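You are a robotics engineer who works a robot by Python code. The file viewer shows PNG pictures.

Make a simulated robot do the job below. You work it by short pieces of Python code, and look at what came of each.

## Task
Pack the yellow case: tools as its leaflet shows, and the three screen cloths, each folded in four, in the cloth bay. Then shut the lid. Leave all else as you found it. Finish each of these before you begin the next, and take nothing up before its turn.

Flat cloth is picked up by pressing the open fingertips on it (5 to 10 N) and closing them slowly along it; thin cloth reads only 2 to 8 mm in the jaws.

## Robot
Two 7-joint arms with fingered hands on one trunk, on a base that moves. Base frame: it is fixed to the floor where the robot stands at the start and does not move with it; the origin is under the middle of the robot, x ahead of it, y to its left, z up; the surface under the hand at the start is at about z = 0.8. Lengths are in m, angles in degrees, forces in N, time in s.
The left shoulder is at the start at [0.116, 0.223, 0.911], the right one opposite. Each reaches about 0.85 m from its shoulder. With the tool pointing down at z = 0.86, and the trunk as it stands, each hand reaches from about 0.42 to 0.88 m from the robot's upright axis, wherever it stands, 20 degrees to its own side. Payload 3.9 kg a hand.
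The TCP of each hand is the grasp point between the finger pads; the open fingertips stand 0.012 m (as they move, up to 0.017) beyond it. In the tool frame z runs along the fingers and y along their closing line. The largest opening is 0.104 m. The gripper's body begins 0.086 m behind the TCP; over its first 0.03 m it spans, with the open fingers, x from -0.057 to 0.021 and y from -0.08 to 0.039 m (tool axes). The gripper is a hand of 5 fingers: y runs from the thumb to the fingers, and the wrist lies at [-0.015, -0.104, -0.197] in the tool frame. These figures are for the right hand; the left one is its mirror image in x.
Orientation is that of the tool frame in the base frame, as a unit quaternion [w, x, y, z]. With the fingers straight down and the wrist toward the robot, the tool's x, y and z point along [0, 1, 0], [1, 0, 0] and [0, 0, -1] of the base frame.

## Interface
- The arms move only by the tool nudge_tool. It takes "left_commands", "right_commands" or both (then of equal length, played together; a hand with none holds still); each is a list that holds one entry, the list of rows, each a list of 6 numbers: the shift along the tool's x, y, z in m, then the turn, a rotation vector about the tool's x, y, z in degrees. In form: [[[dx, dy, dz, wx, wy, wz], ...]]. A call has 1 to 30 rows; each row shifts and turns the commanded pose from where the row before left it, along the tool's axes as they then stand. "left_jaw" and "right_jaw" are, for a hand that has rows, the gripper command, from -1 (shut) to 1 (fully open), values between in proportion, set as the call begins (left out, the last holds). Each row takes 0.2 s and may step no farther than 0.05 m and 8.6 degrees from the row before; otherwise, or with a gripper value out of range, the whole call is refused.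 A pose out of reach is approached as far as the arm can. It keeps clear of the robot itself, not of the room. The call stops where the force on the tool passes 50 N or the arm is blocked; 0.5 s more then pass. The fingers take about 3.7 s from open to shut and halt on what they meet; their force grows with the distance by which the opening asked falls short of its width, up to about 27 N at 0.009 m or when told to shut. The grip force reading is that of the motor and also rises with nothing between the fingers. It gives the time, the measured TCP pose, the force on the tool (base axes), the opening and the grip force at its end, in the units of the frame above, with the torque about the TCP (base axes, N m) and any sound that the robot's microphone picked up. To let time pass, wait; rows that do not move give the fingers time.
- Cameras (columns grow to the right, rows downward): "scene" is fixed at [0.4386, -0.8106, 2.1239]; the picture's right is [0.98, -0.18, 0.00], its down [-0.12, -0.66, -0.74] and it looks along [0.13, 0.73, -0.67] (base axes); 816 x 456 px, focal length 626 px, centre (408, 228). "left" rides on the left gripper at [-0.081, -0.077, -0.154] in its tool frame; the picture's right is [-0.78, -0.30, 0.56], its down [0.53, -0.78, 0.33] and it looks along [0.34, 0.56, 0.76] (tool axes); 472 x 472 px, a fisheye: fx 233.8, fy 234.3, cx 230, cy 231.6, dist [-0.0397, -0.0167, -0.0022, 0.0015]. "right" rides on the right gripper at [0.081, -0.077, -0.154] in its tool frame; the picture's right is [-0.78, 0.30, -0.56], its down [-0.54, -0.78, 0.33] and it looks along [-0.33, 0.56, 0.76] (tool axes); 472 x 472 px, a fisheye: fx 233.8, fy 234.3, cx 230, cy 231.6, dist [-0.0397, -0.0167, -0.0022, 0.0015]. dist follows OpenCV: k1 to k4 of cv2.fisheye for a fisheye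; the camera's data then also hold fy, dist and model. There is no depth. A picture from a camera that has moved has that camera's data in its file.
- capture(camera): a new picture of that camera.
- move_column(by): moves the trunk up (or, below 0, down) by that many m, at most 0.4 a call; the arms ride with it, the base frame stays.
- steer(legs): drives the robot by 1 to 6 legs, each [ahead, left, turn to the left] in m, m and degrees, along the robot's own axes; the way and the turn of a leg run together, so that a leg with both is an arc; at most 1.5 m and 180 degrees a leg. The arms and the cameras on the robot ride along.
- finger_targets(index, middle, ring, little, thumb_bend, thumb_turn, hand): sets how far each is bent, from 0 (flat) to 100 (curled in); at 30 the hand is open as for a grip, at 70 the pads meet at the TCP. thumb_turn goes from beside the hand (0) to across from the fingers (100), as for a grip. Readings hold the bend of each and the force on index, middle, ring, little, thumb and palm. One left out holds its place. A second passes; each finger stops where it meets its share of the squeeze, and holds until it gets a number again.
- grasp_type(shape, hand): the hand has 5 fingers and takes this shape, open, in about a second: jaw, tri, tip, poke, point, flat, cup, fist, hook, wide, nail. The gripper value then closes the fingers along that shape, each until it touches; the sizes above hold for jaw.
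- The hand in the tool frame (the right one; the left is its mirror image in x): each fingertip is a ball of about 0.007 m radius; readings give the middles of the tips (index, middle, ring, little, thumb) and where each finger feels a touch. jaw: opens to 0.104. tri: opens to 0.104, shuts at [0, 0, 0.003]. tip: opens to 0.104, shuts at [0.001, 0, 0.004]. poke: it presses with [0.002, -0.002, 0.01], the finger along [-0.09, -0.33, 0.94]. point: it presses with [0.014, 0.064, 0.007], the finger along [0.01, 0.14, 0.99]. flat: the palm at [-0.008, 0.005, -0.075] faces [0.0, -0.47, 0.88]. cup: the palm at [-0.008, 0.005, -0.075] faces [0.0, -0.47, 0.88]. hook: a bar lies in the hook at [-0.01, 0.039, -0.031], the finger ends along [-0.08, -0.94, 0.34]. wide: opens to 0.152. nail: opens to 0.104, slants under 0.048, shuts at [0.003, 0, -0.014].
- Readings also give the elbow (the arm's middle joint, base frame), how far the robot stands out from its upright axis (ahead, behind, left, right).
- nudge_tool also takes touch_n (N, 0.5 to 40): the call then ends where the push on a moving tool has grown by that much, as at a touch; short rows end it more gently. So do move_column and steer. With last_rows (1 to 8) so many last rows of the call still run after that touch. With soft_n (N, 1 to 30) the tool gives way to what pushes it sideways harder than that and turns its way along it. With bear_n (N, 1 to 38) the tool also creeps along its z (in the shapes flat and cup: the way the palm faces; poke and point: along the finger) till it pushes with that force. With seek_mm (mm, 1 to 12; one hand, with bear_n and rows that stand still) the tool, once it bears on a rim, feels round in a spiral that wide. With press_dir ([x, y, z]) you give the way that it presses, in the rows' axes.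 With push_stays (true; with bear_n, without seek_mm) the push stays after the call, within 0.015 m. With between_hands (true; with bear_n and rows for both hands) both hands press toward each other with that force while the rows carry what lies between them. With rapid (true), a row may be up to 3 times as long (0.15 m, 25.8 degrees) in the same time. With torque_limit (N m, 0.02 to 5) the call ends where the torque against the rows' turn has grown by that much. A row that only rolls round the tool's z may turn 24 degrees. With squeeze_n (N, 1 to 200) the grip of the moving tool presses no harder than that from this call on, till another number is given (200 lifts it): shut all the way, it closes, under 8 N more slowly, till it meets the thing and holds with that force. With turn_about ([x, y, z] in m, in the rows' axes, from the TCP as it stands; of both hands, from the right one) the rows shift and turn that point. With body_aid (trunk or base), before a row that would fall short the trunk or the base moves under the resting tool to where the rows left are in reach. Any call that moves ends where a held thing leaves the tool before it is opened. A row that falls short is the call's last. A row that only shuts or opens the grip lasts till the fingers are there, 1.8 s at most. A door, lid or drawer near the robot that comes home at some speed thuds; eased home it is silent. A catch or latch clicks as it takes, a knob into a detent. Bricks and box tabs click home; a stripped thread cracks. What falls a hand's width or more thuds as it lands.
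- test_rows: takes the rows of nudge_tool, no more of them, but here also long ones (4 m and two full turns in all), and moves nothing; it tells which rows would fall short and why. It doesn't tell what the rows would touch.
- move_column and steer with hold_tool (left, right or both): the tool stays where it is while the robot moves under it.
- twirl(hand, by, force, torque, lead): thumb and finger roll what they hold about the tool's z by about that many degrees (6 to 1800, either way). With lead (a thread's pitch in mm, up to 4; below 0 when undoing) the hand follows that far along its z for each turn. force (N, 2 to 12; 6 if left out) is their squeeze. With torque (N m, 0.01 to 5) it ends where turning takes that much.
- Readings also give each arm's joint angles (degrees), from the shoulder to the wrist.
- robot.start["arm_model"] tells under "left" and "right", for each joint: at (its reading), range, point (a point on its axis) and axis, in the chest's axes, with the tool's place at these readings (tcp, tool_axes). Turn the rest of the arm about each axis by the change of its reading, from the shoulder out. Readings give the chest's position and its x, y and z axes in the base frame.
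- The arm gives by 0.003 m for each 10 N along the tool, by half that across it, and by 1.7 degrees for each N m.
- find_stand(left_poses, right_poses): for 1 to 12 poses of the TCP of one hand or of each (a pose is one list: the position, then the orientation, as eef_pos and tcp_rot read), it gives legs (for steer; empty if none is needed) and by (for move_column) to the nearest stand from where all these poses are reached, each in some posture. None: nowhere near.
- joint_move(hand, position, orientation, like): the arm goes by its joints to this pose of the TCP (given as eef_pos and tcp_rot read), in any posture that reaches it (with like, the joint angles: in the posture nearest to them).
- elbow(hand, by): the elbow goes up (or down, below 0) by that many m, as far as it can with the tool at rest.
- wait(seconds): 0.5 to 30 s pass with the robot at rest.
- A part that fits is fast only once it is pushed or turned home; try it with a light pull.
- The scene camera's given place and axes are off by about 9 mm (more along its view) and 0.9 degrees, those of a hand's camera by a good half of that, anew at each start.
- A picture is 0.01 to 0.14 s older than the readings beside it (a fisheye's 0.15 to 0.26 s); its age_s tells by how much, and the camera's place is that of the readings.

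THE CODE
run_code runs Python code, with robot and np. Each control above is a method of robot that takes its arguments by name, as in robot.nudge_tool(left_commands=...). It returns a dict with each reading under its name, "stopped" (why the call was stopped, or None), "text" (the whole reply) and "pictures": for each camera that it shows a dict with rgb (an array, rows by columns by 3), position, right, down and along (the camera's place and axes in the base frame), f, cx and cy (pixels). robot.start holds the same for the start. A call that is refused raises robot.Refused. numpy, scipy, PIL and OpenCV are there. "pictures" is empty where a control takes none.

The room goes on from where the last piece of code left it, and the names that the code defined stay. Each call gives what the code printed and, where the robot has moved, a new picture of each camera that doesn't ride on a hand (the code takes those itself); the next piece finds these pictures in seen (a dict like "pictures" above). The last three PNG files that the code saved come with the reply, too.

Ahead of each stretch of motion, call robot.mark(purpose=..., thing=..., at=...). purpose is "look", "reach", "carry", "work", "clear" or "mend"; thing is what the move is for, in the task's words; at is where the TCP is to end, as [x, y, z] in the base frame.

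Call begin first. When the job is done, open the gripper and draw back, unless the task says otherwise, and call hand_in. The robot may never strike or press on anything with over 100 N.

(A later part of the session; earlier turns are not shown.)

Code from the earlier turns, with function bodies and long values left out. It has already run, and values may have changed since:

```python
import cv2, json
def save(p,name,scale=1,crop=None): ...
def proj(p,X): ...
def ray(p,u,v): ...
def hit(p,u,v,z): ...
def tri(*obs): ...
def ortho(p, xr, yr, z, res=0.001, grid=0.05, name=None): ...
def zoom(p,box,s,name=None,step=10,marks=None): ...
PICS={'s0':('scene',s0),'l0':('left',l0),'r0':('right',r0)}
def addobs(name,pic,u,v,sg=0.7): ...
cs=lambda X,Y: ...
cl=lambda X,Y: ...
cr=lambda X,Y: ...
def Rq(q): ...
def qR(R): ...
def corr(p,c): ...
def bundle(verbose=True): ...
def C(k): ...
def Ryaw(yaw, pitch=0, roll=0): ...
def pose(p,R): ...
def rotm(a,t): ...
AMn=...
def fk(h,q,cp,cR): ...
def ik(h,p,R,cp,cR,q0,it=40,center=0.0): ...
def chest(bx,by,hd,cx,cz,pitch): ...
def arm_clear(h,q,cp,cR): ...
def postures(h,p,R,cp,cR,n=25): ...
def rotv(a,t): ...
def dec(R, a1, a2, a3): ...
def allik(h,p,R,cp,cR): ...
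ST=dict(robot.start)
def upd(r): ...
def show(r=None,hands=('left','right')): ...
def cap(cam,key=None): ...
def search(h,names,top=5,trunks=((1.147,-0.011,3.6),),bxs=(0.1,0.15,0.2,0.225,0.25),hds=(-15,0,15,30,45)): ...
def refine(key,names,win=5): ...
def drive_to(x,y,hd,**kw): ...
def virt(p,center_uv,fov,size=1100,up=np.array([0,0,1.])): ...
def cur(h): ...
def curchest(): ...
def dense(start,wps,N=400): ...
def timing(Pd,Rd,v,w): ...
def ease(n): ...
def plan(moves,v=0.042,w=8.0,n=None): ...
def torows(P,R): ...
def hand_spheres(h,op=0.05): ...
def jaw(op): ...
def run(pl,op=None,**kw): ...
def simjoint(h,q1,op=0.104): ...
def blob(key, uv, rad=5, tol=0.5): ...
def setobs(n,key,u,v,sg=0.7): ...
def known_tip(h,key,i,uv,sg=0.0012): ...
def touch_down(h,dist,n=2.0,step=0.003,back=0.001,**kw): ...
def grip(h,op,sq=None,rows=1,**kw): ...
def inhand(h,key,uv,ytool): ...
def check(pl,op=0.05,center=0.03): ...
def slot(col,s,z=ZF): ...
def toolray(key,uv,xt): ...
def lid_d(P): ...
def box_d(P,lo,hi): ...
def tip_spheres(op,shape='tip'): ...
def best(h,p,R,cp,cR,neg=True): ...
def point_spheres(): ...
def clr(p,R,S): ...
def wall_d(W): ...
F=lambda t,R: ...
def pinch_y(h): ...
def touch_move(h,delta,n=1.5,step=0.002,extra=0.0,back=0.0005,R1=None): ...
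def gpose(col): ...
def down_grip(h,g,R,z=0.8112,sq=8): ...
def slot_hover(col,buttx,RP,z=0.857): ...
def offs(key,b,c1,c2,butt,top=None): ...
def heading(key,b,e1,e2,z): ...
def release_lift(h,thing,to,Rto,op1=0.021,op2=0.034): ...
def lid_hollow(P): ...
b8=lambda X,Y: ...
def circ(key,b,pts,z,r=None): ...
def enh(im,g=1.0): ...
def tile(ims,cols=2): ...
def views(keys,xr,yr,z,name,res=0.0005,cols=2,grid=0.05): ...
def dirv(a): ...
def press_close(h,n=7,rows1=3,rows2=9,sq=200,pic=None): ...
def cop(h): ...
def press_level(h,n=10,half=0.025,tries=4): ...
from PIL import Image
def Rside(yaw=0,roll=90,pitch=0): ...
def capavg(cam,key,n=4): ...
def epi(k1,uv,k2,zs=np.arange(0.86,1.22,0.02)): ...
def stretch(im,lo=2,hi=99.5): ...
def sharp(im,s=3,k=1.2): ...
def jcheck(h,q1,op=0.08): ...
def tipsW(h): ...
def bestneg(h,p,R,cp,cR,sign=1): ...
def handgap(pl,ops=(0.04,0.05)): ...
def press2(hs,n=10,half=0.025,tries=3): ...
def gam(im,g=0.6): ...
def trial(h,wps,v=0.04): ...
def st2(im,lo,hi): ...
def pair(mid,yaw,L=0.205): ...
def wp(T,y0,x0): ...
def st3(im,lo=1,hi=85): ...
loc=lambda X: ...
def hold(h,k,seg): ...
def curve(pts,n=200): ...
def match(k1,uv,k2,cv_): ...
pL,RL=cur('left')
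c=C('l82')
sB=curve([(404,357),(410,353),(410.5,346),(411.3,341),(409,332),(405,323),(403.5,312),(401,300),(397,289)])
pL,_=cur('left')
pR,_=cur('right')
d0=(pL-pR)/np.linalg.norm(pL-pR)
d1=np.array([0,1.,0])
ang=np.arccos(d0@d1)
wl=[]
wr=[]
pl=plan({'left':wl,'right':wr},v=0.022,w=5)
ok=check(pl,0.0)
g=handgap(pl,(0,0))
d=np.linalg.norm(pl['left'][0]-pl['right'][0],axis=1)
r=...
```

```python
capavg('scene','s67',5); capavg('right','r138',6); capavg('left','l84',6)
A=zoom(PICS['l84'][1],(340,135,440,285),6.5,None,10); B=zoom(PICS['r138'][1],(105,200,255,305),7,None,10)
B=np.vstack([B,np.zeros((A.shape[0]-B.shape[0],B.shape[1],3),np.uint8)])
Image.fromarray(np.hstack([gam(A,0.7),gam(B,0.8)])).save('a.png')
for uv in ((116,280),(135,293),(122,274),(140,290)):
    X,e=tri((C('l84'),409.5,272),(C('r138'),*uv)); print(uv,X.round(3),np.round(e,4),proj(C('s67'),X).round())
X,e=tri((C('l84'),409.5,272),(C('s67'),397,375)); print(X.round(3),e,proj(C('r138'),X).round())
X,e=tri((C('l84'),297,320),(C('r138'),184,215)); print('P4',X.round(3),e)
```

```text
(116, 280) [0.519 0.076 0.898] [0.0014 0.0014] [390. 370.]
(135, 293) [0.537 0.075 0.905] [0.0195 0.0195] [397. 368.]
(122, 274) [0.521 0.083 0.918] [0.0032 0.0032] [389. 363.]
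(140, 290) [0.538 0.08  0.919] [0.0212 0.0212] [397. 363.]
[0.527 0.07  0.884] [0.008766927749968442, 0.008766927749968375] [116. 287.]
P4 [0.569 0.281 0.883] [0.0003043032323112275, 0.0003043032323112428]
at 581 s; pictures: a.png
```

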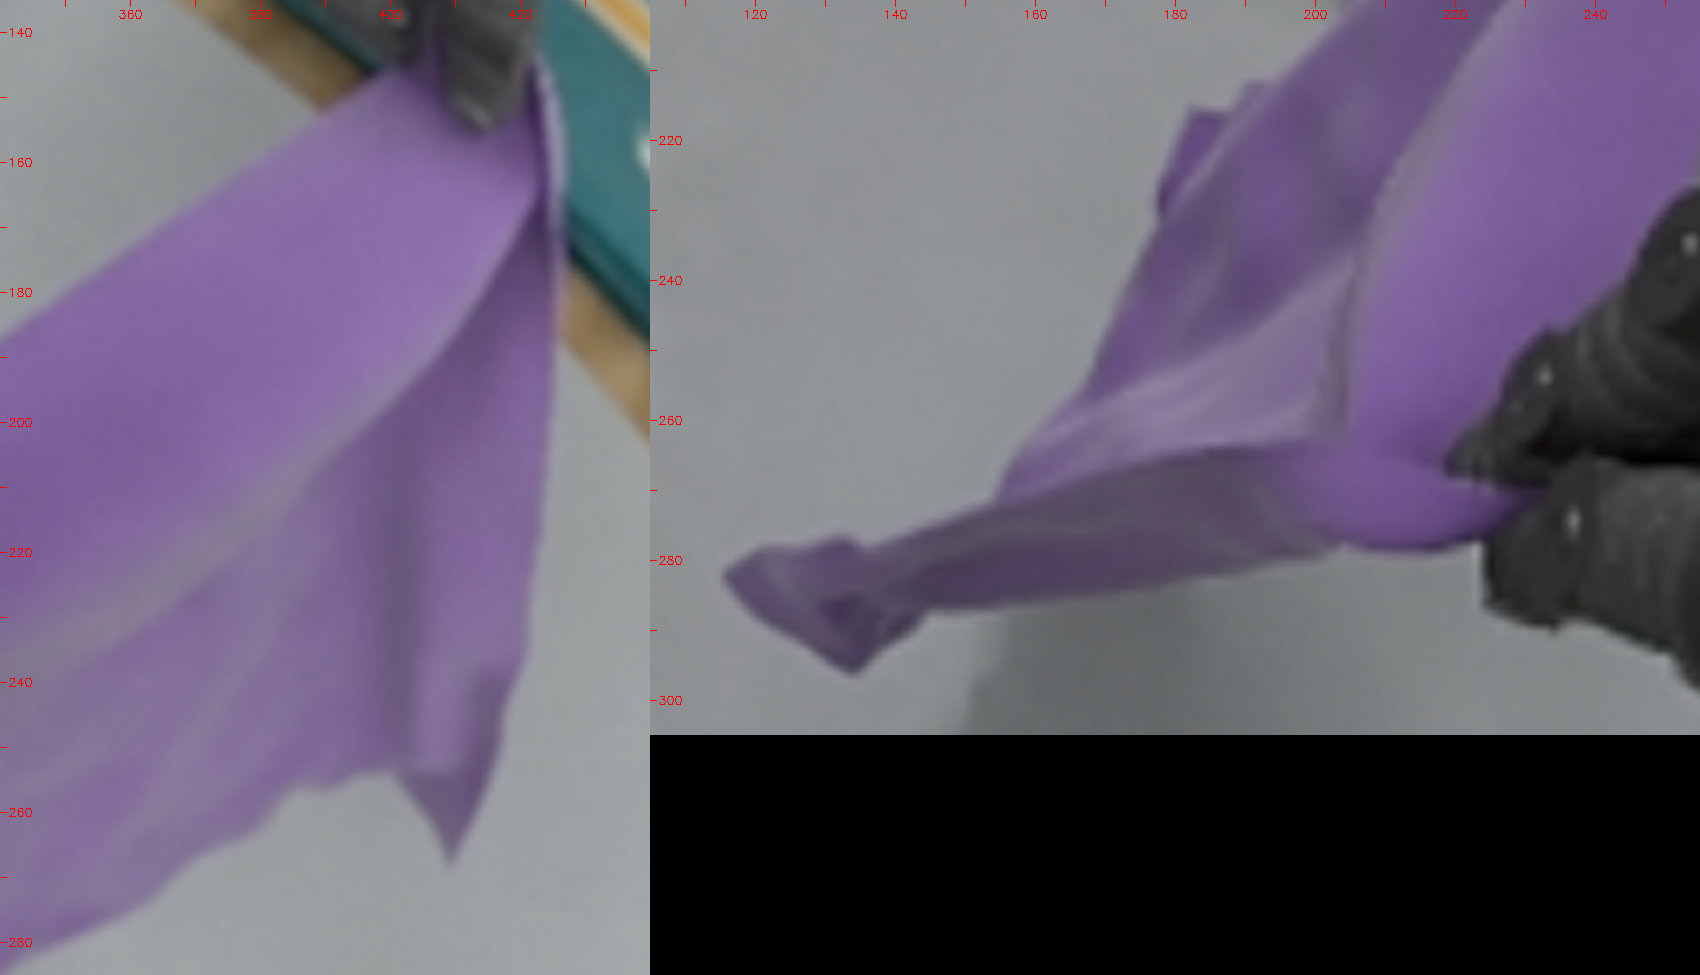

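```python
cp,cR=curchest()
xz=[(0.60,1.10),(0.60,1.075),(0.58,1.035),(0.515,0.972),(0.443,0.925),(0.395,0.905),(0.45,0.90),(0.52,0.86),(0.53,0.82)]
for psi,pit,rol in ((120,-5,-20),(135,0,-30),(150,0,-35),(165,0,-40),(135,-15,-30),(150,-15,-40)):
    q=np.array(ST['right_joint angles'],float); rng=AMn['right']['rng']; log=[]
    pl=plan({'right':[(np.array([0.595,0.055,1.115]),Ryaw((93+psi)/2,pit/2-4,rol/2))]+[(np.array([x,0.055,z]),Ryaw(psi,pit,rol)) for x,z in xz]},v=0.03)
    for p,r_ in zip(*pl['right']):
        q,ok=ik('right',p,r_,cp,cR,q,center=0.03); log.append((ok,np.minimum(q-rng[:,0],rng[:,1]-q).min(),fk('right',q,cp,cR)[2][3][2]))
    a=np.array(log,float); S=hand_spheres('right',0.0); R=Ryaw(psi,pit,rol); Wd=S[:,:3]@R.T
    print(psi,pit,rol,bool(a[:,0].all()),a[:,1].min().round(),'elbz',a[:,2].min().round(2),q.round(),'lowest',(Wd[:,2]-S[:,3]).min().round(4),'cam',(R@np.array([0.081,-0.077,-0.154])).round(3))
```

```text
120 -5 -20 True 19.0 elbz 1.0 [ 59.  39. -61.  82. 105. -72. -98.] lowest -0.0132 cam [-0.064 -0.141  0.11 ]
135 0 -30 True 17.0 elbz 1.0 [  57.   40.  -58.   83.  105.  -75. -115.] lowest -0.0145 cam [-0.05  -0.158  0.093]
150 0 -35 True 7.0 elbz 0.99 [  58.   35.  -55.   74.  108.  -86. -133.] lowest -0.0147 cam [-0.011 -0.172  0.08 ]
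165 0 -40 False 2.0 elbz 1.02 [  66.   32.  -68.   62.  118.  -93. -153.] lowest -0.0149 cam [ 0.033 -0.175  0.066]
135 -15 -30 True 6.0 elbz 0.98 [  56.   32.  -51.   65.  113.  -91. -126.] lowest -0.0129 cam [-0.014 -0.176  0.071]
150 -15 -40 False 2.0 elbz 1.01 [  66.   30.  -68.   52.  127.  -96. -151.] lowest -0.0134 cam [ 0.027 -0.183  0.047]
at 581 s; pictures: none, as the robot has not moved
```

```python
print(cur('left'), cur('right'))
```

```text
(array([0.595 , 0.2767, 1.1148]), array([[ 0.08741291,  0.99615799, -0.00531386],
       [ 0.99219308, -0.08753881, -0.08882481],
       [-0.08894871,  0.00249206, -0.99603309]])) (array([0.5951, 0.0553, 1.1152]), array([[-0.99873142, -0.0494526 , -0.00948634],
       [-0.05029298,  0.98894495,  0.13949375],
       [ 0.00248313,  0.13979389, -0.99017751]]))
at 581 s; pictures: none, as the robot has not moved
```

```python
capavg('scene','s68',4); capavg('left','l85',3); capavg('right','r139',3)
zoom(PICS['s68'][1],(300,60,620,330),4,'a.png',step=20)
Image.fromarray(tile([cv2.resize(gam(PICS[k][1]['rgb'],0.7),None,fx=2,fy=2,interpolation=cv2.INTER_CUBIC) for k in ('l85','r139')],2)).save('b.png')
```

```text
at 581 s; pictures: a.png, b.png
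```

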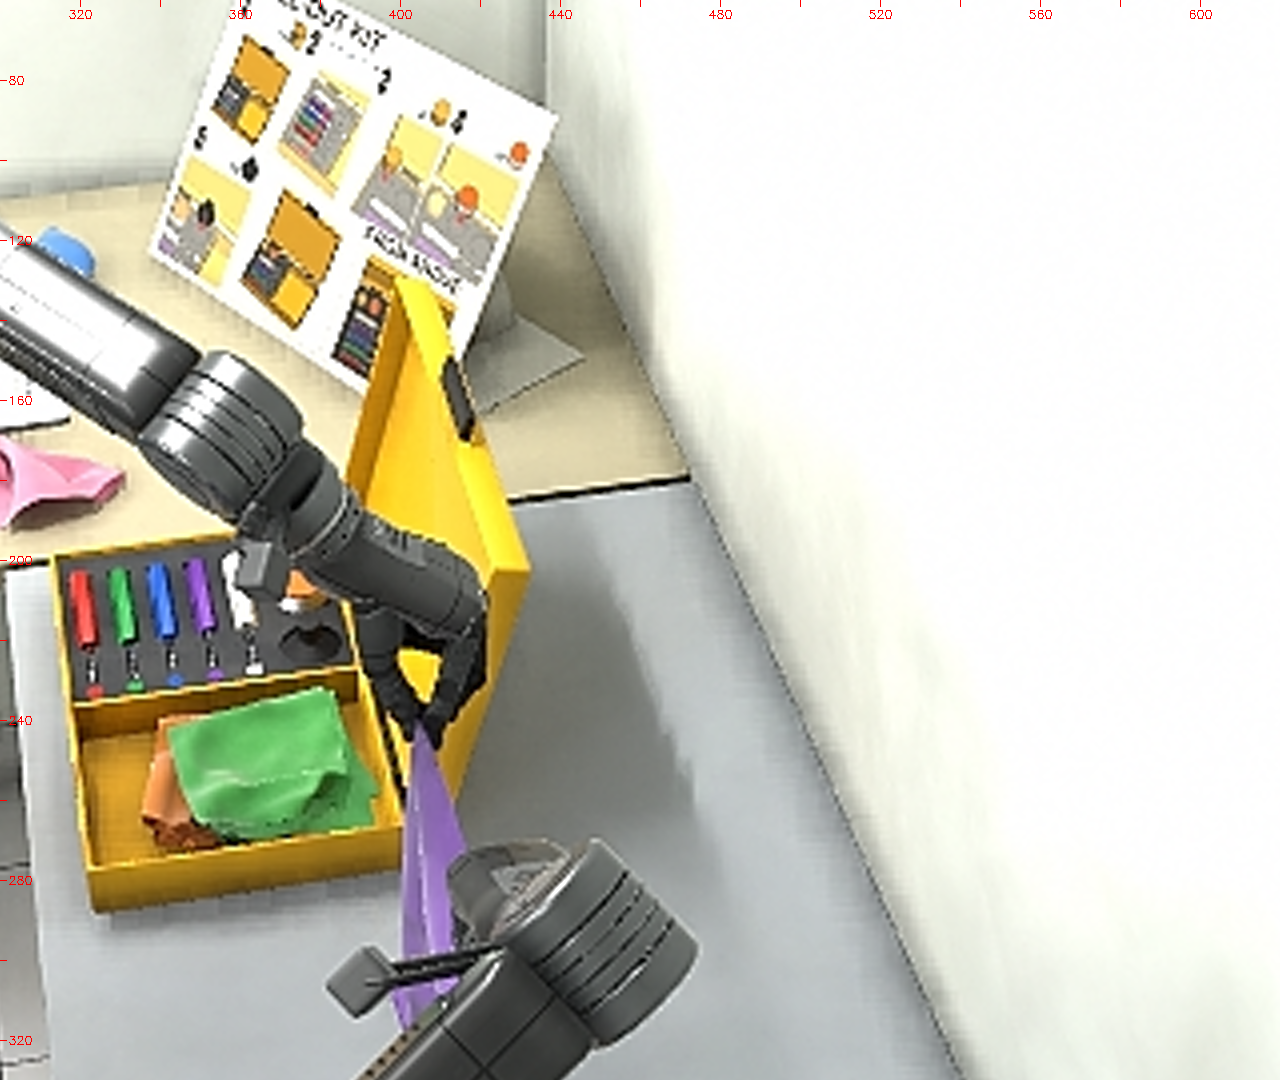

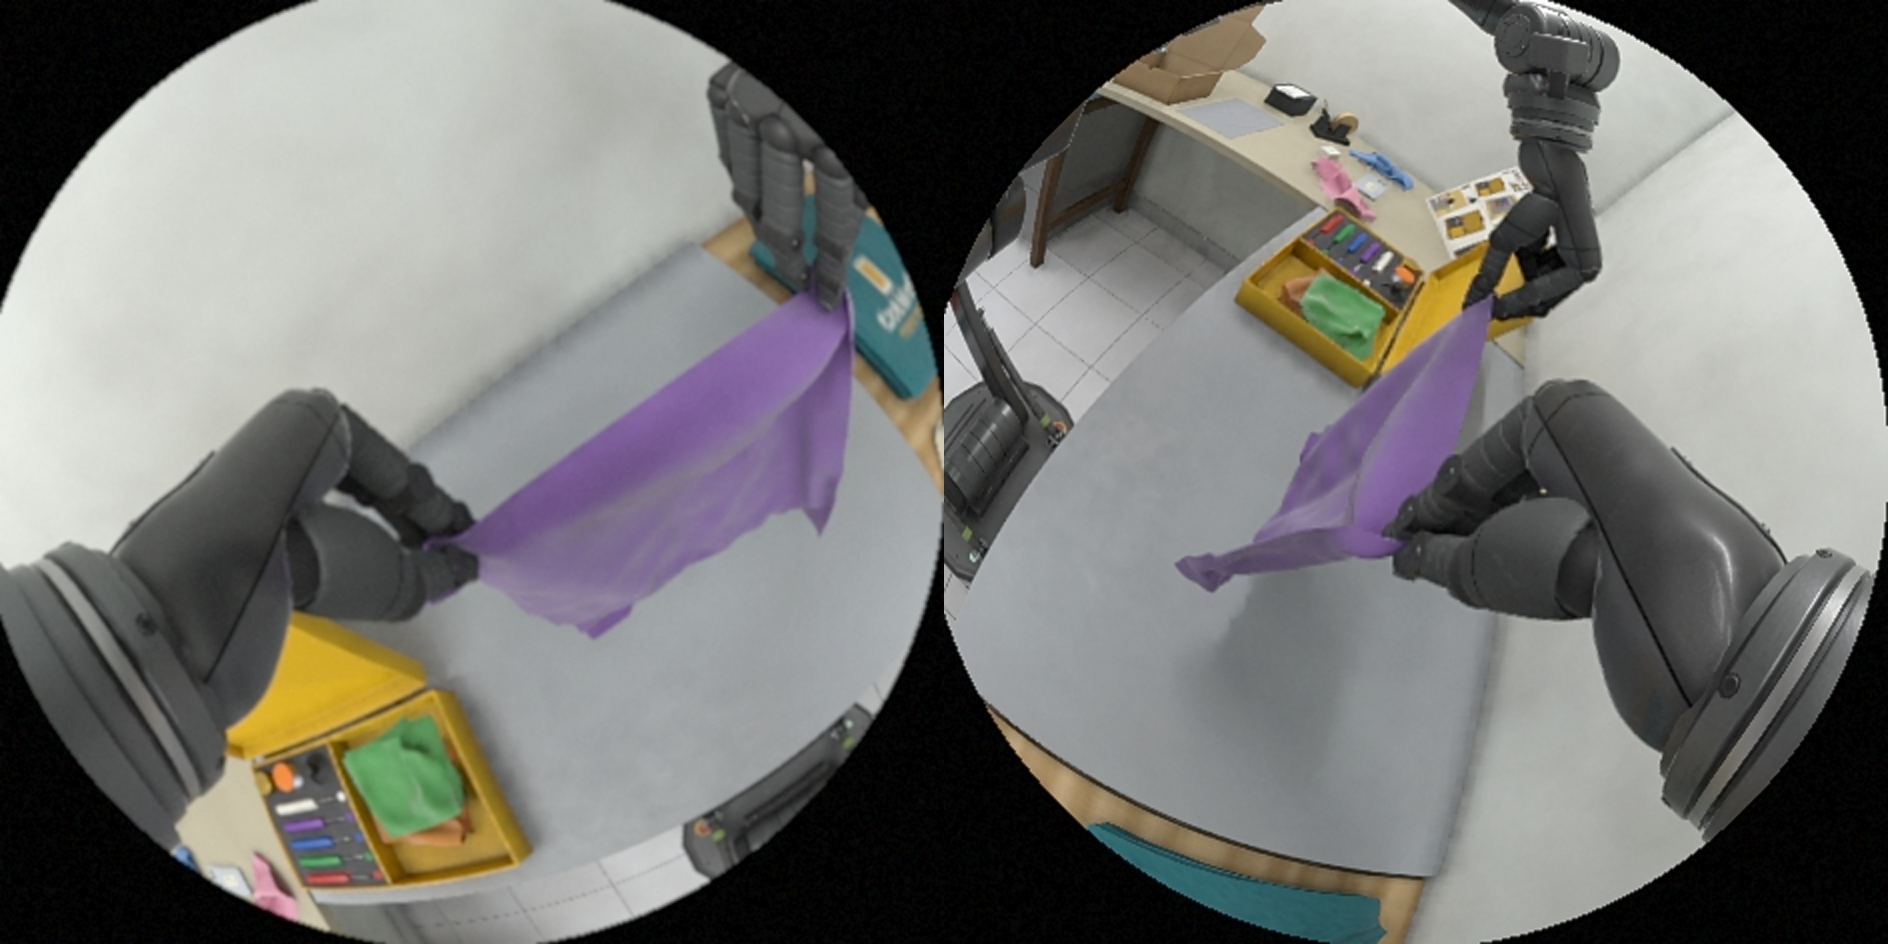

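```python
robot.mark(purpose="work",thing="purple screen cloth",at=[0.595,0.062,1.11])
pl=plan({'right':[(np.array([0.595,0.062,1.112]),Ryaw(135,0,-30))],'left':[(np.array([0.595,0.277,1.112]),Ryaw(-5,0,-5))]},v=0.02,w=5)
ok=check(pl,0.0); print(handgap(pl,(0,0)).min())
if ok:
    r=run(pl); show(r,('left','right'))
    capavg('scene','s69',3); capavg('left','l86',3); capavg('right','r140',3)
    zoom(PICS['s69'][1],(300,160,520,380),4,'a.png',step=20)
    Image.fromarray(tile([cv2.resize(gam(PICS[k][1]['rgb'],0.7),None,fx=2,fy=2,interpolation=cv2.INTER_CUBIC) for k in ('l86','r140')],2)).save('b.png')
```

```text
right rows 12 ok True jmargin 16 arm-lid 0.461 hand-lid 0.375 (row 7) zmin 1.098 wall 0.285 elbz 1.15 q [93.0, 28.0, -55.0, 61.0, 115.0, -99.0, -101.0] elb [ 0.37 -0.19  1.15]
left rows 12 ok True jmargin 23 arm-lid 0.219 hand-lid 0.155 (row 12) zmin 1.099 wall 0.308 elbz 1.29 q [125.0, 32.0, -106.0, 91.0, 89.0, -65.0, 58.0] elb [0.3  0.55 1.29]
test: every row is in reach
0.1337874961150018
t 584.3 stopped None base [0.035, 0.1757, 1.2] chest [0.0247, 0.1723, 1.1477]
left [0.5952, 0.2768, 1.1121] yaw -5.0 z [-0.01 -0.09 -1.  ] F [-0.3, 0.0, -0.7] open 0.0 gf 27.5 ff [0.0, 0.0, 0.1, 0.0, 0.0, 0.1] 
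   q [138.4, 25.9, -125.9, 91.4, 102.6, -50.9, 56.2] elb [0.277, 0.53, 1.35]
right [0.5946, 0.0614, 1.1123] yaw 135.1 z [ 0.36  0.35 -0.87] F [0.0, 0.7, 0.8] open 0.0 gf 26.7 ff [0.1, 0.1, 0.0, 0.0, 0.0, 0.0] 
   q [93.9, 29.8, -58.9, 62.9, 117.7, -96.7, -101.4] elb [0.362, -0.192, 1.158]
at 585 s; pictures: scene, a.png, b.png
```

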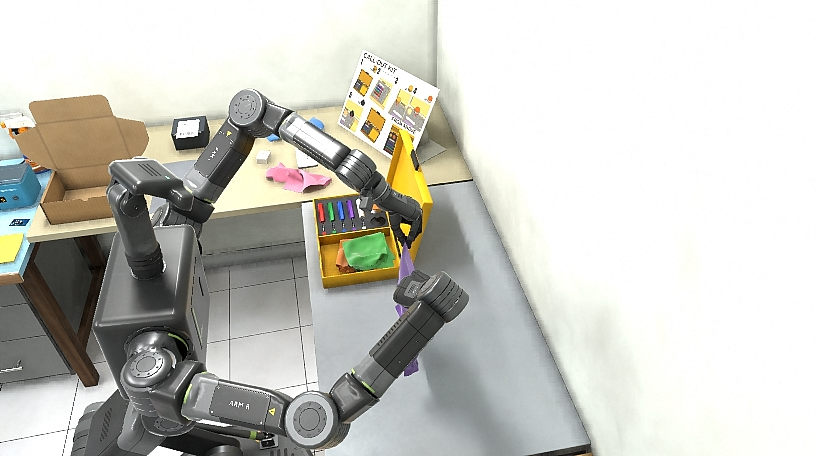

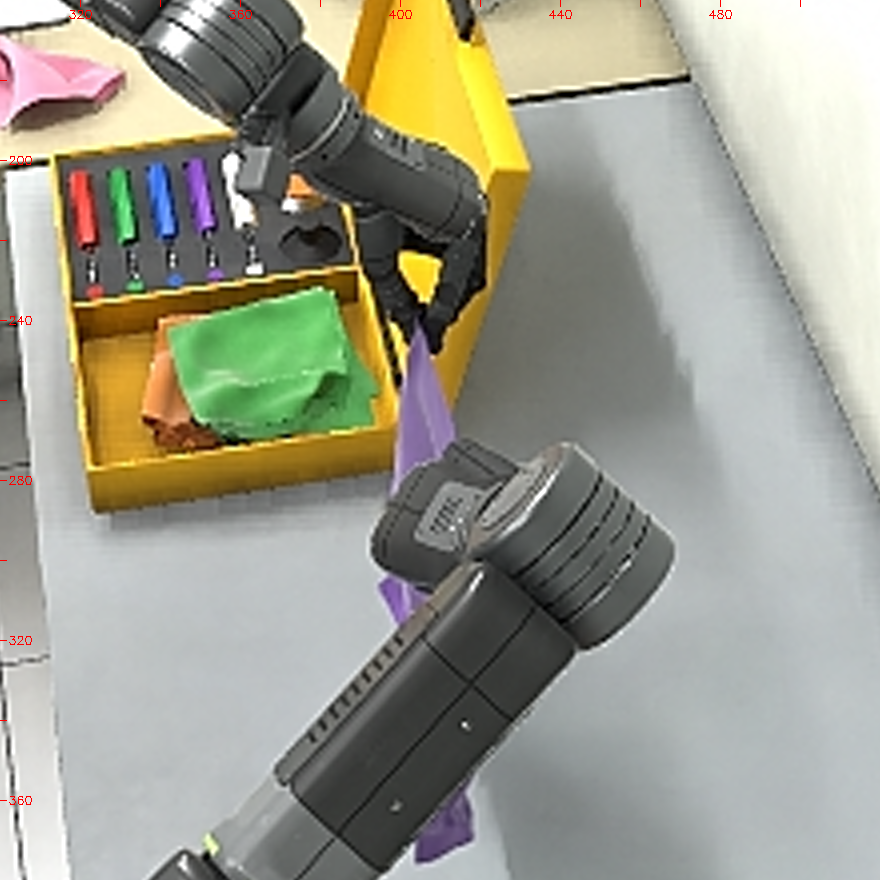

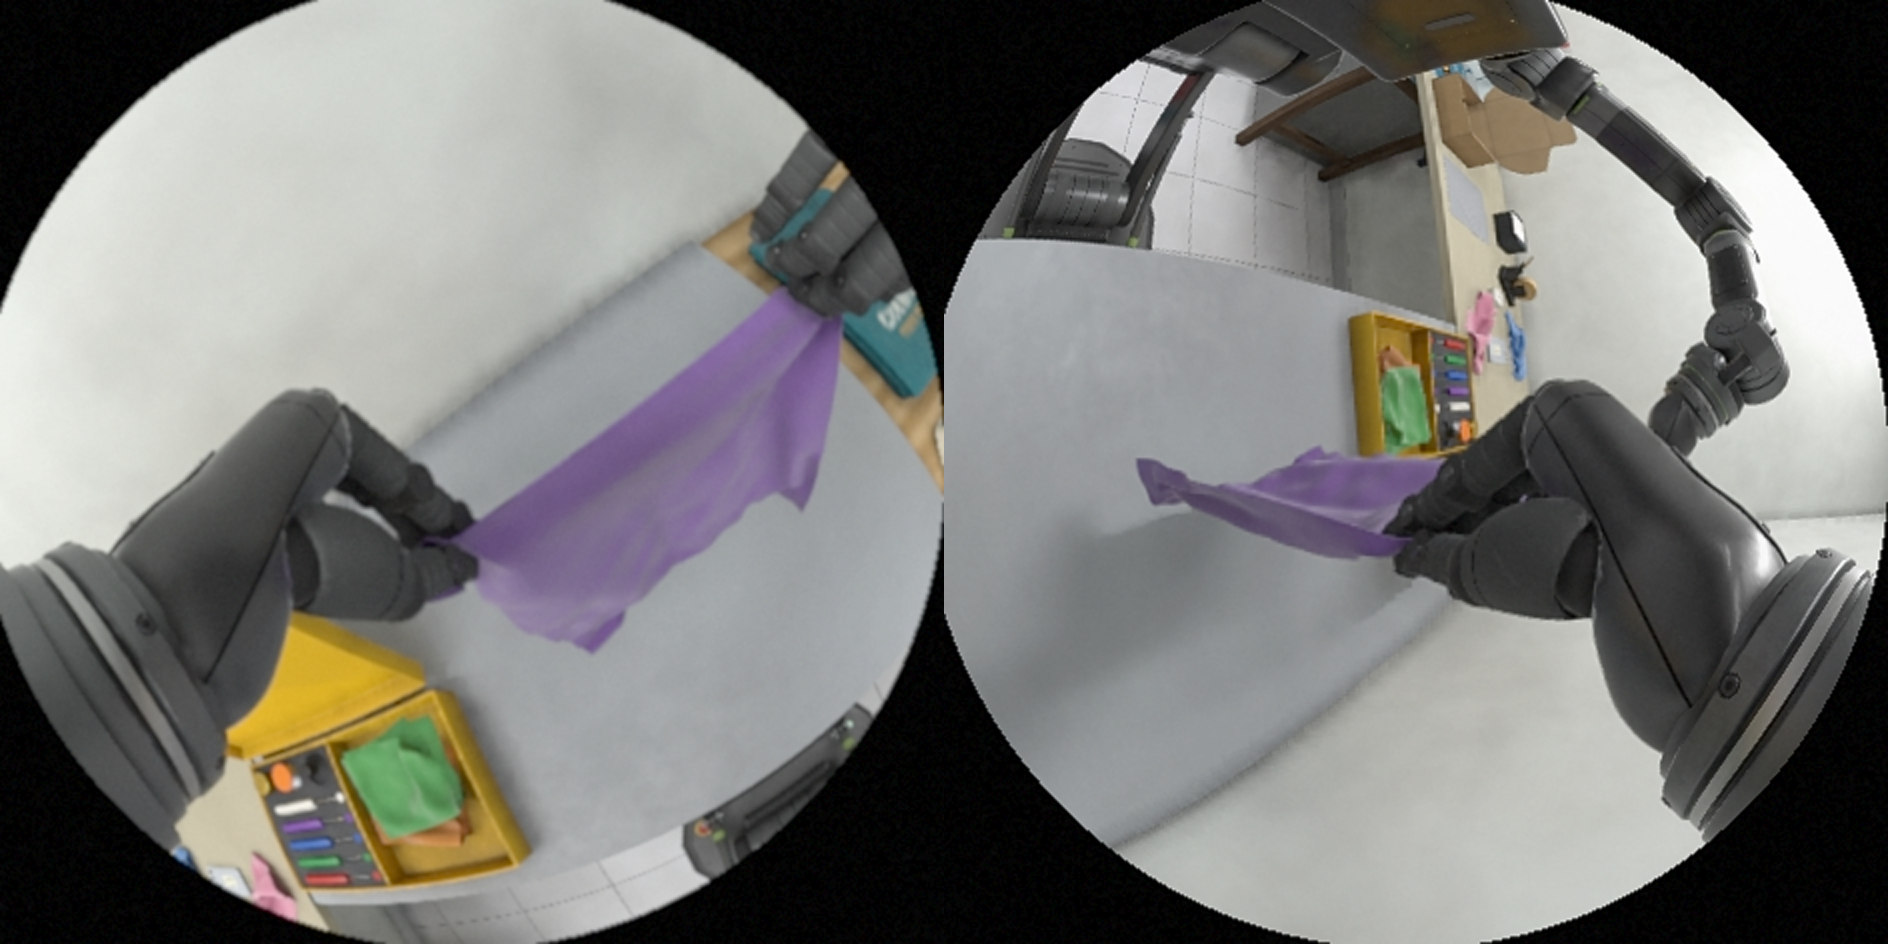

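```python
print(tri((C('l86'),401.5,255),(C('r140'),97,229.5)))
print(tri((C('l86'),297.5,326),(C('r140'),187,224)))
print(tri((C('l86'),389,246),(C('r140'),120,243)))
a=zoom(gam(PICS['l86'][1]['rgb'],0.7),(200,130,440,340),4,step=10)
b=zoom(gam(PICS['r140'][1]['rgb'],0.7),(80,190,280,300),5,step=10)
Image.fromarray(tile([a,b],2)).save('a.png')
```

```text
(array([0.55098739, 0.06737468, 0.88428351]), [3.079008555406418e-05, 3.079008555422724e-05])
(array([0.56017132, 0.28602653, 0.87702147]), [0.001695140349833012, 0.001695140349832993])
(array([0.57322702, 0.08774426, 0.91583352]), [0.0001023930808848135, 0.00010239308088497952])
at 585 s; pictures: a.png
```

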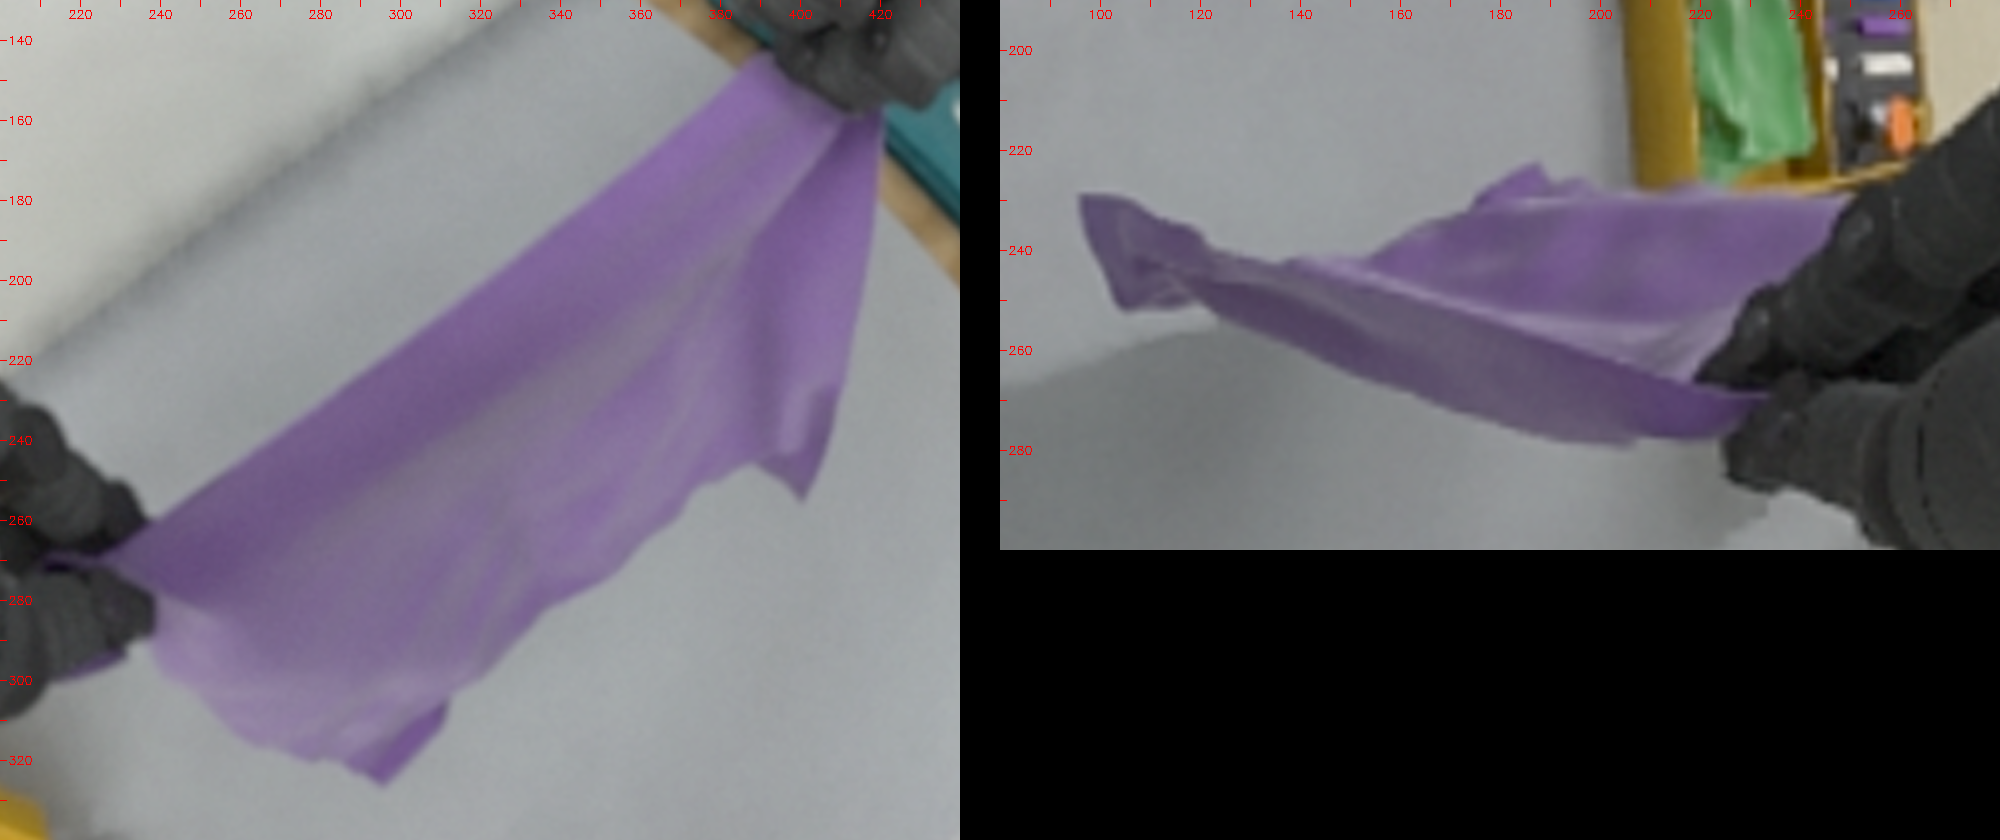

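```python
print(C('r140')['position'],C('l86')['position'])
for z in (0.865,0.875,0.885): print(z,hit(C('r140'),104,252,z).round(3),hit(C('r140'),118,250,z).round(3), proj(C('l86'),hit(C('r140'),104,252,z)).round())
print('bottom edge by left cam')
for uv in [(390,246),(375,251),(365,263),(352,275),(336,282),(322,297),(313,304),(308,316),(297,326)]:
    print(uv,hit(C('l86'),*uv,0.87).round(3))
# side edge of flange
cv_=curve([(97,229),(108,238),(120,247),(140,258),(160,267),(185,276),(205,278),(225,277)])
for uv in [(401,254),(407,238),(411,222),(415,205),(418,188),(420,170)]:
    m=match('l86',uv,'r140',cv_); print(uv,m[0].round(3),round(m[1],4),m[2])
```

```text
[ 0.54213762 -0.09389544  1.20201355] [0.51068586 0.21074452 1.27844084]
0.865 [0.588 0.086 0.865] [0.589 0.114 0.865] [381. 248.]
0.875 [0.587 0.08  0.875] [0.588 0.108 0.875] [384. 245.]
0.885 [0.585 0.075 0.885] [0.587 0.102 0.885] [388. 242.]
bottom edge by left cam
(390, 246) [0.58  0.071 0.87 ]
(375, 251) [0.591 0.1   0.87 ]
(365, 263) [0.585 0.129 0.87 ]
(352, 275) [0.582 0.16  0.87 ]
(336, 282) [0.589 0.191 0.87 ]
(322, 297) [0.581 0.225 0.87 ]
(313, 304) [0.579 0.245 0.87 ]
(308, 316) [0.565 0.263 0.87 ]
(297, 326) [0.56  0.288 0.87 ]
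(401, 254) [0.553 0.068 0.888] 0.0001 (99, 230)
(407, 238) [0.561 0.058 0.929] 0.0002 (106, 237)
(411, 222) [0.569 0.051 0.965] 0.0002 (116, 244)
(415, 205) [0.575 0.046 0.999] 0.0 (130, 252)
(418, 188) [0.581 0.042 1.03 ] 0.0001 (145, 260)
(420, 170) [0.586 0.04  1.06 ] 0.0 (166, 269)
at 585 s; pictures: none, as the robot has not moved
```

```python
RR=Ryaw(135,0,-30); RL=Ryaw(-5,0,-5); D=0.2165
W=[(0.607,0.037,1.075),(0.598,0.030,1.043),(0.555,0.055,0.995),(0.50,0.072,0.957)]
robot.mark(purpose="work",thing="purple screen cloth",at=[0.50,0.072,0.957])
pl=plan({'right':[(np.array(w),RR) for w in W],'left':[(np.array(w)+[0,D,0],RL) for w in W]},v=0.02,w=5)
ok=check(pl,0.0); print(handgap(pl,(0,0)).min())
def look3(i_s,i_l,i_r,xr=(0.35,0.70),yr=(-0.04,0.38),z=0.803):
    capavg('scene',i_s,3); capavg('left',i_l,3); capavg('right',i_r,3)
    Image.fromarray(tile([cv2.resize(gam(PICS[k][1]['rgb'],0.7),None,fx=2,fy=2,interpolation=cv2.INTER_CUBIC) for k in (i_l,i_r)],2)).save('b.png')
    views([i_l,i_r,i_s],xr,yr,z,'a.png',res=0.00065,cols=3)
if ok:
    r=run(pl); show(r,('left','right'))
    look3('s70','l87','r141')
```

```text
right rows 13 ok True jmargin 17 arm-lid 0.448 hand-lid 0.375 (row 11) zmin 0.943 wall 0.282 elbz 1.05 q [69.0, 44.0, -57.0, 97.0, 111.0, -79.0, -96.0] elb [ 0.3  -0.26  1.05]
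left rows 13 ok True jmargin 23 arm-lid 0.196 hand-lid 0.151 (row 9) zmin 0.944 wall 0.296 elbz 1.24 q [117.0, 41.0, -115.0, 121.0, 62.0, -60.0, 86.0] elb [0.29 0.6  1.24]
test: every row is in reach
0.13376381676655993
t 588.6 stopped None base [0.035, 0.1757, 1.2] chest [0.024, 0.1724, 1.1474]
left [0.4993, 0.2899, 0.9573] yaw -4.9 z [-0.01 -0.08 -1.  ] F [0.3, -0.8, -0.5] open 0.0 gf 27.2 ff [0.0, 0.0, 0.0, 0.0, 0.0, 0.1] 
   q [123.1, 38.2, -123.5, 121.2, 62.7, -54.4, 89.8] elb [0.292, 0.591, 1.268]
right [0.5001, 0.0728, 0.9571] yaw 135.0 z [ 0.35  0.35 -0.87] F [0.1, 0.9, 0.8] open 0.0 gf 26.7 ff [0.0, 0.1, 0.0, 0.0, 0.0, 0.0] 
   q [72.3, 45.7, -61.8, 97.7, 113.5, -75.6, -97.4] elb [0.3, -0.267, 1.067]
at 589 s; pictures: scene, b.png, a.png
```

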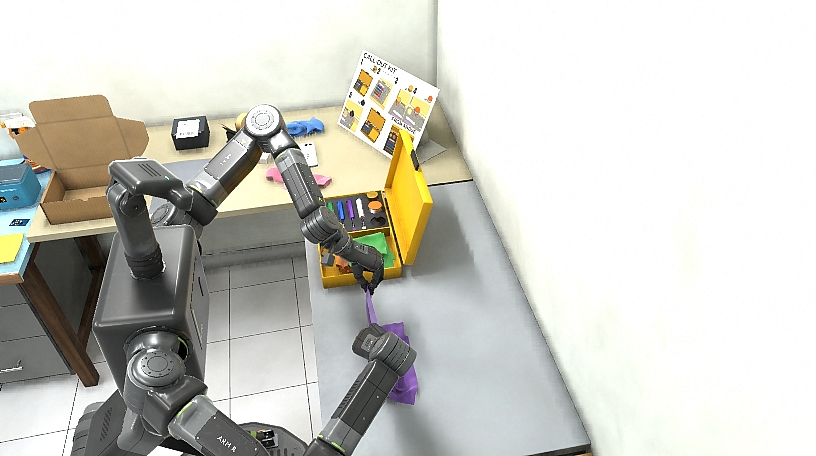

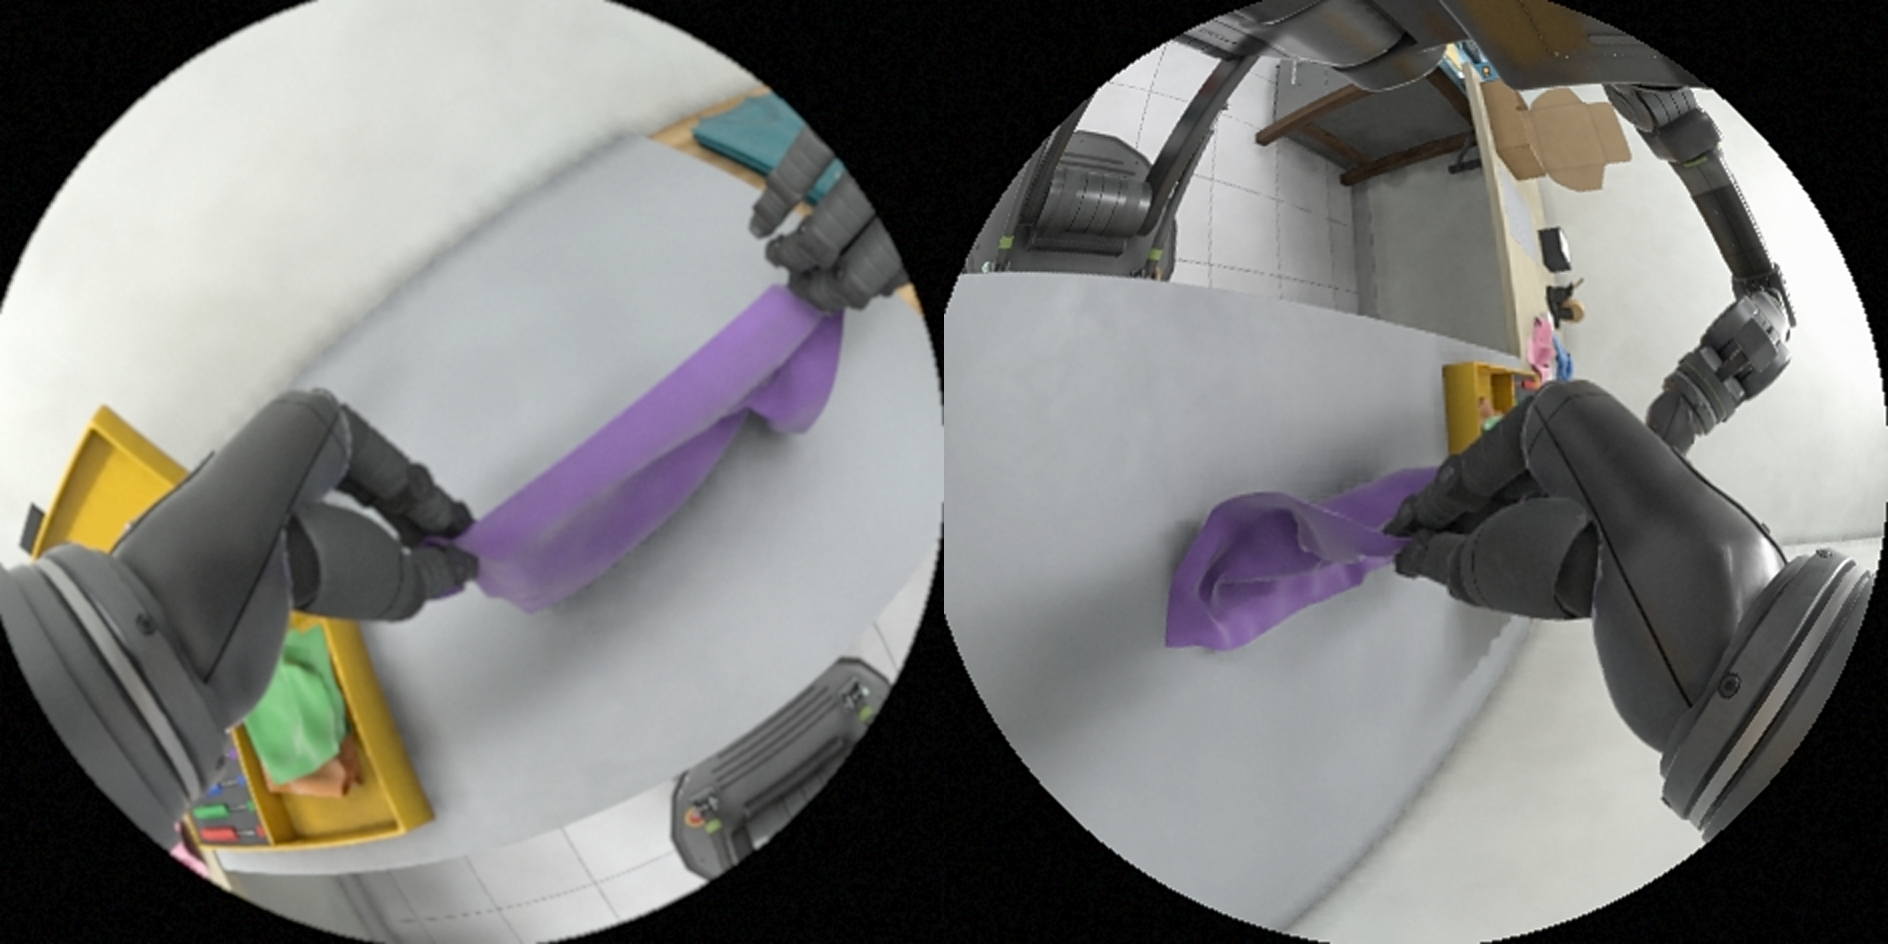

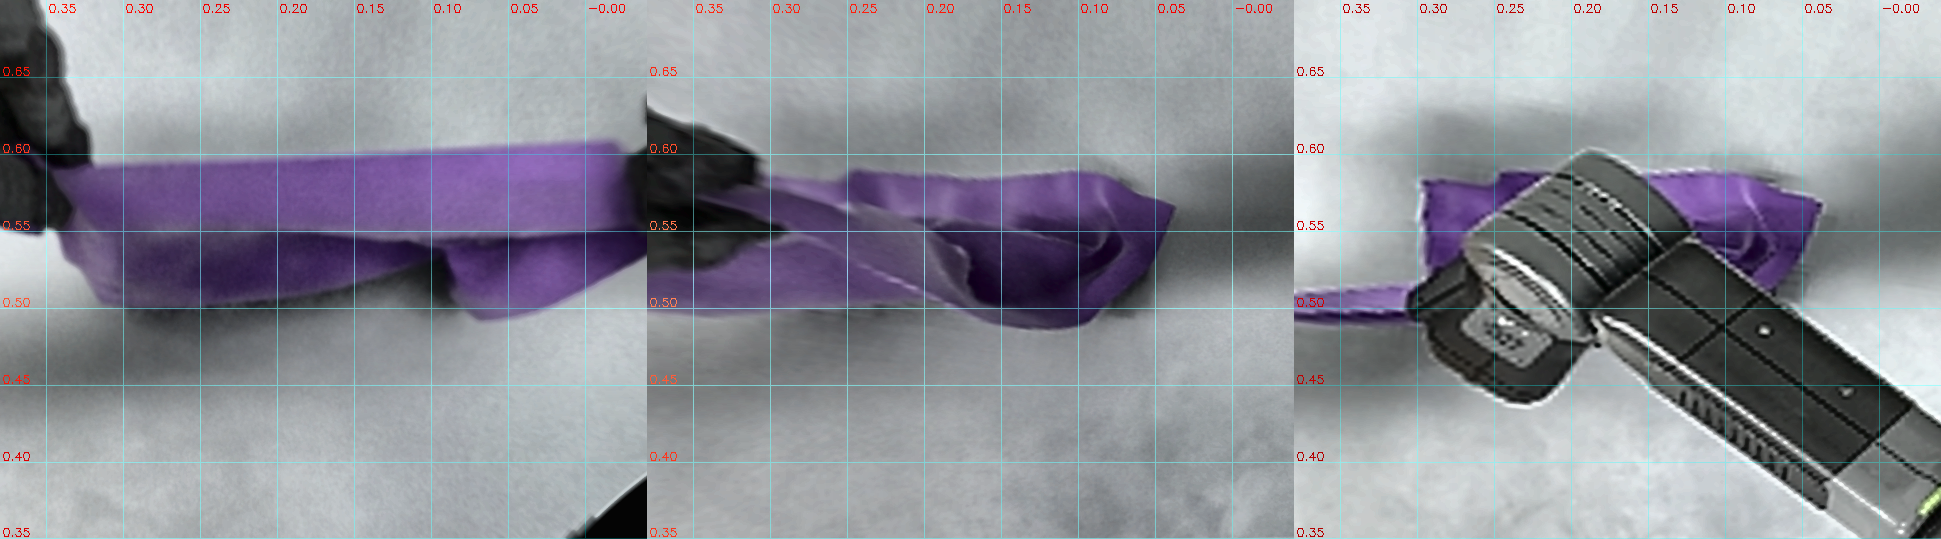

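```python
W=[(0.445,0.070,0.928),(0.395,0.066,0.907)]
robot.mark(purpose="work",thing="purple screen cloth",at=list(W[-1]))
pl=plan({'right':[(np.array(w),RR) for w in W],'left':[(np.array(w)+[0,D,0],RL) for w in W]},v=0.02,w=5)
ok=check(pl,0.0); print(handgap(pl,(0,0)).min())
if ok:
    r=run(pl); show(r,('left','right'))
    look3('s71','l88','r142')
```

```text
right rows 8 ok True jmargin 24 arm-lid 0.448 hand-lid 0.375 (row 0) zmin 0.893 wall 0.389 elbz 1.05 q [60.0, 57.0, -61.0, 120.0, 108.0, -66.0, -92.0] elb [ 0.24 -0.31  1.05]
left rows 8 ok True jmargin 3 arm-lid 0.221 hand-lid 0.160 (row 0) zmin 0.894 wall 0.404 elbz 1.20 q [107.0, 43.0, -115.0, 141.0, 45.0, -73.0, 104.0] elb [0.3  0.61 1.2 ]
test: every row is in reach
0.13493118348938196
t 591.1 stopped None base [0.035, 0.1757, 1.2] chest [0.0233, 0.1723, 1.1472]
left [0.3945, 0.2828, 0.9071] yaw -4.9 z [-0.01 -0.09 -1.  ] F [0.3, -1.1, -0.3] open 0.0 gf 27.1 ff [0.1, 0.1, 0.0, 0.0, 0.1, 0.1] 
   q [116.0, 39.5, -124.6, 141.0, 44.7, -66.5, 110.7] elb [0.302, 0.597, 1.236]
right [0.3945, 0.0662, 0.9072] yaw 135.0 z [ 0.35  0.35 -0.87] F [0.0, 1.0, 0.8] open 0.0 gf 26.7 ff [0.0, 0.0, 0.0, 0.1, 0.0, 0.1] 
   q [61.7, 58.5, -63.5, 121.0, 108.4, -63.5, -92.2] elb [0.235, -0.316, 1.054]
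at 591 s; pictures: scene, b.png, a.png
```

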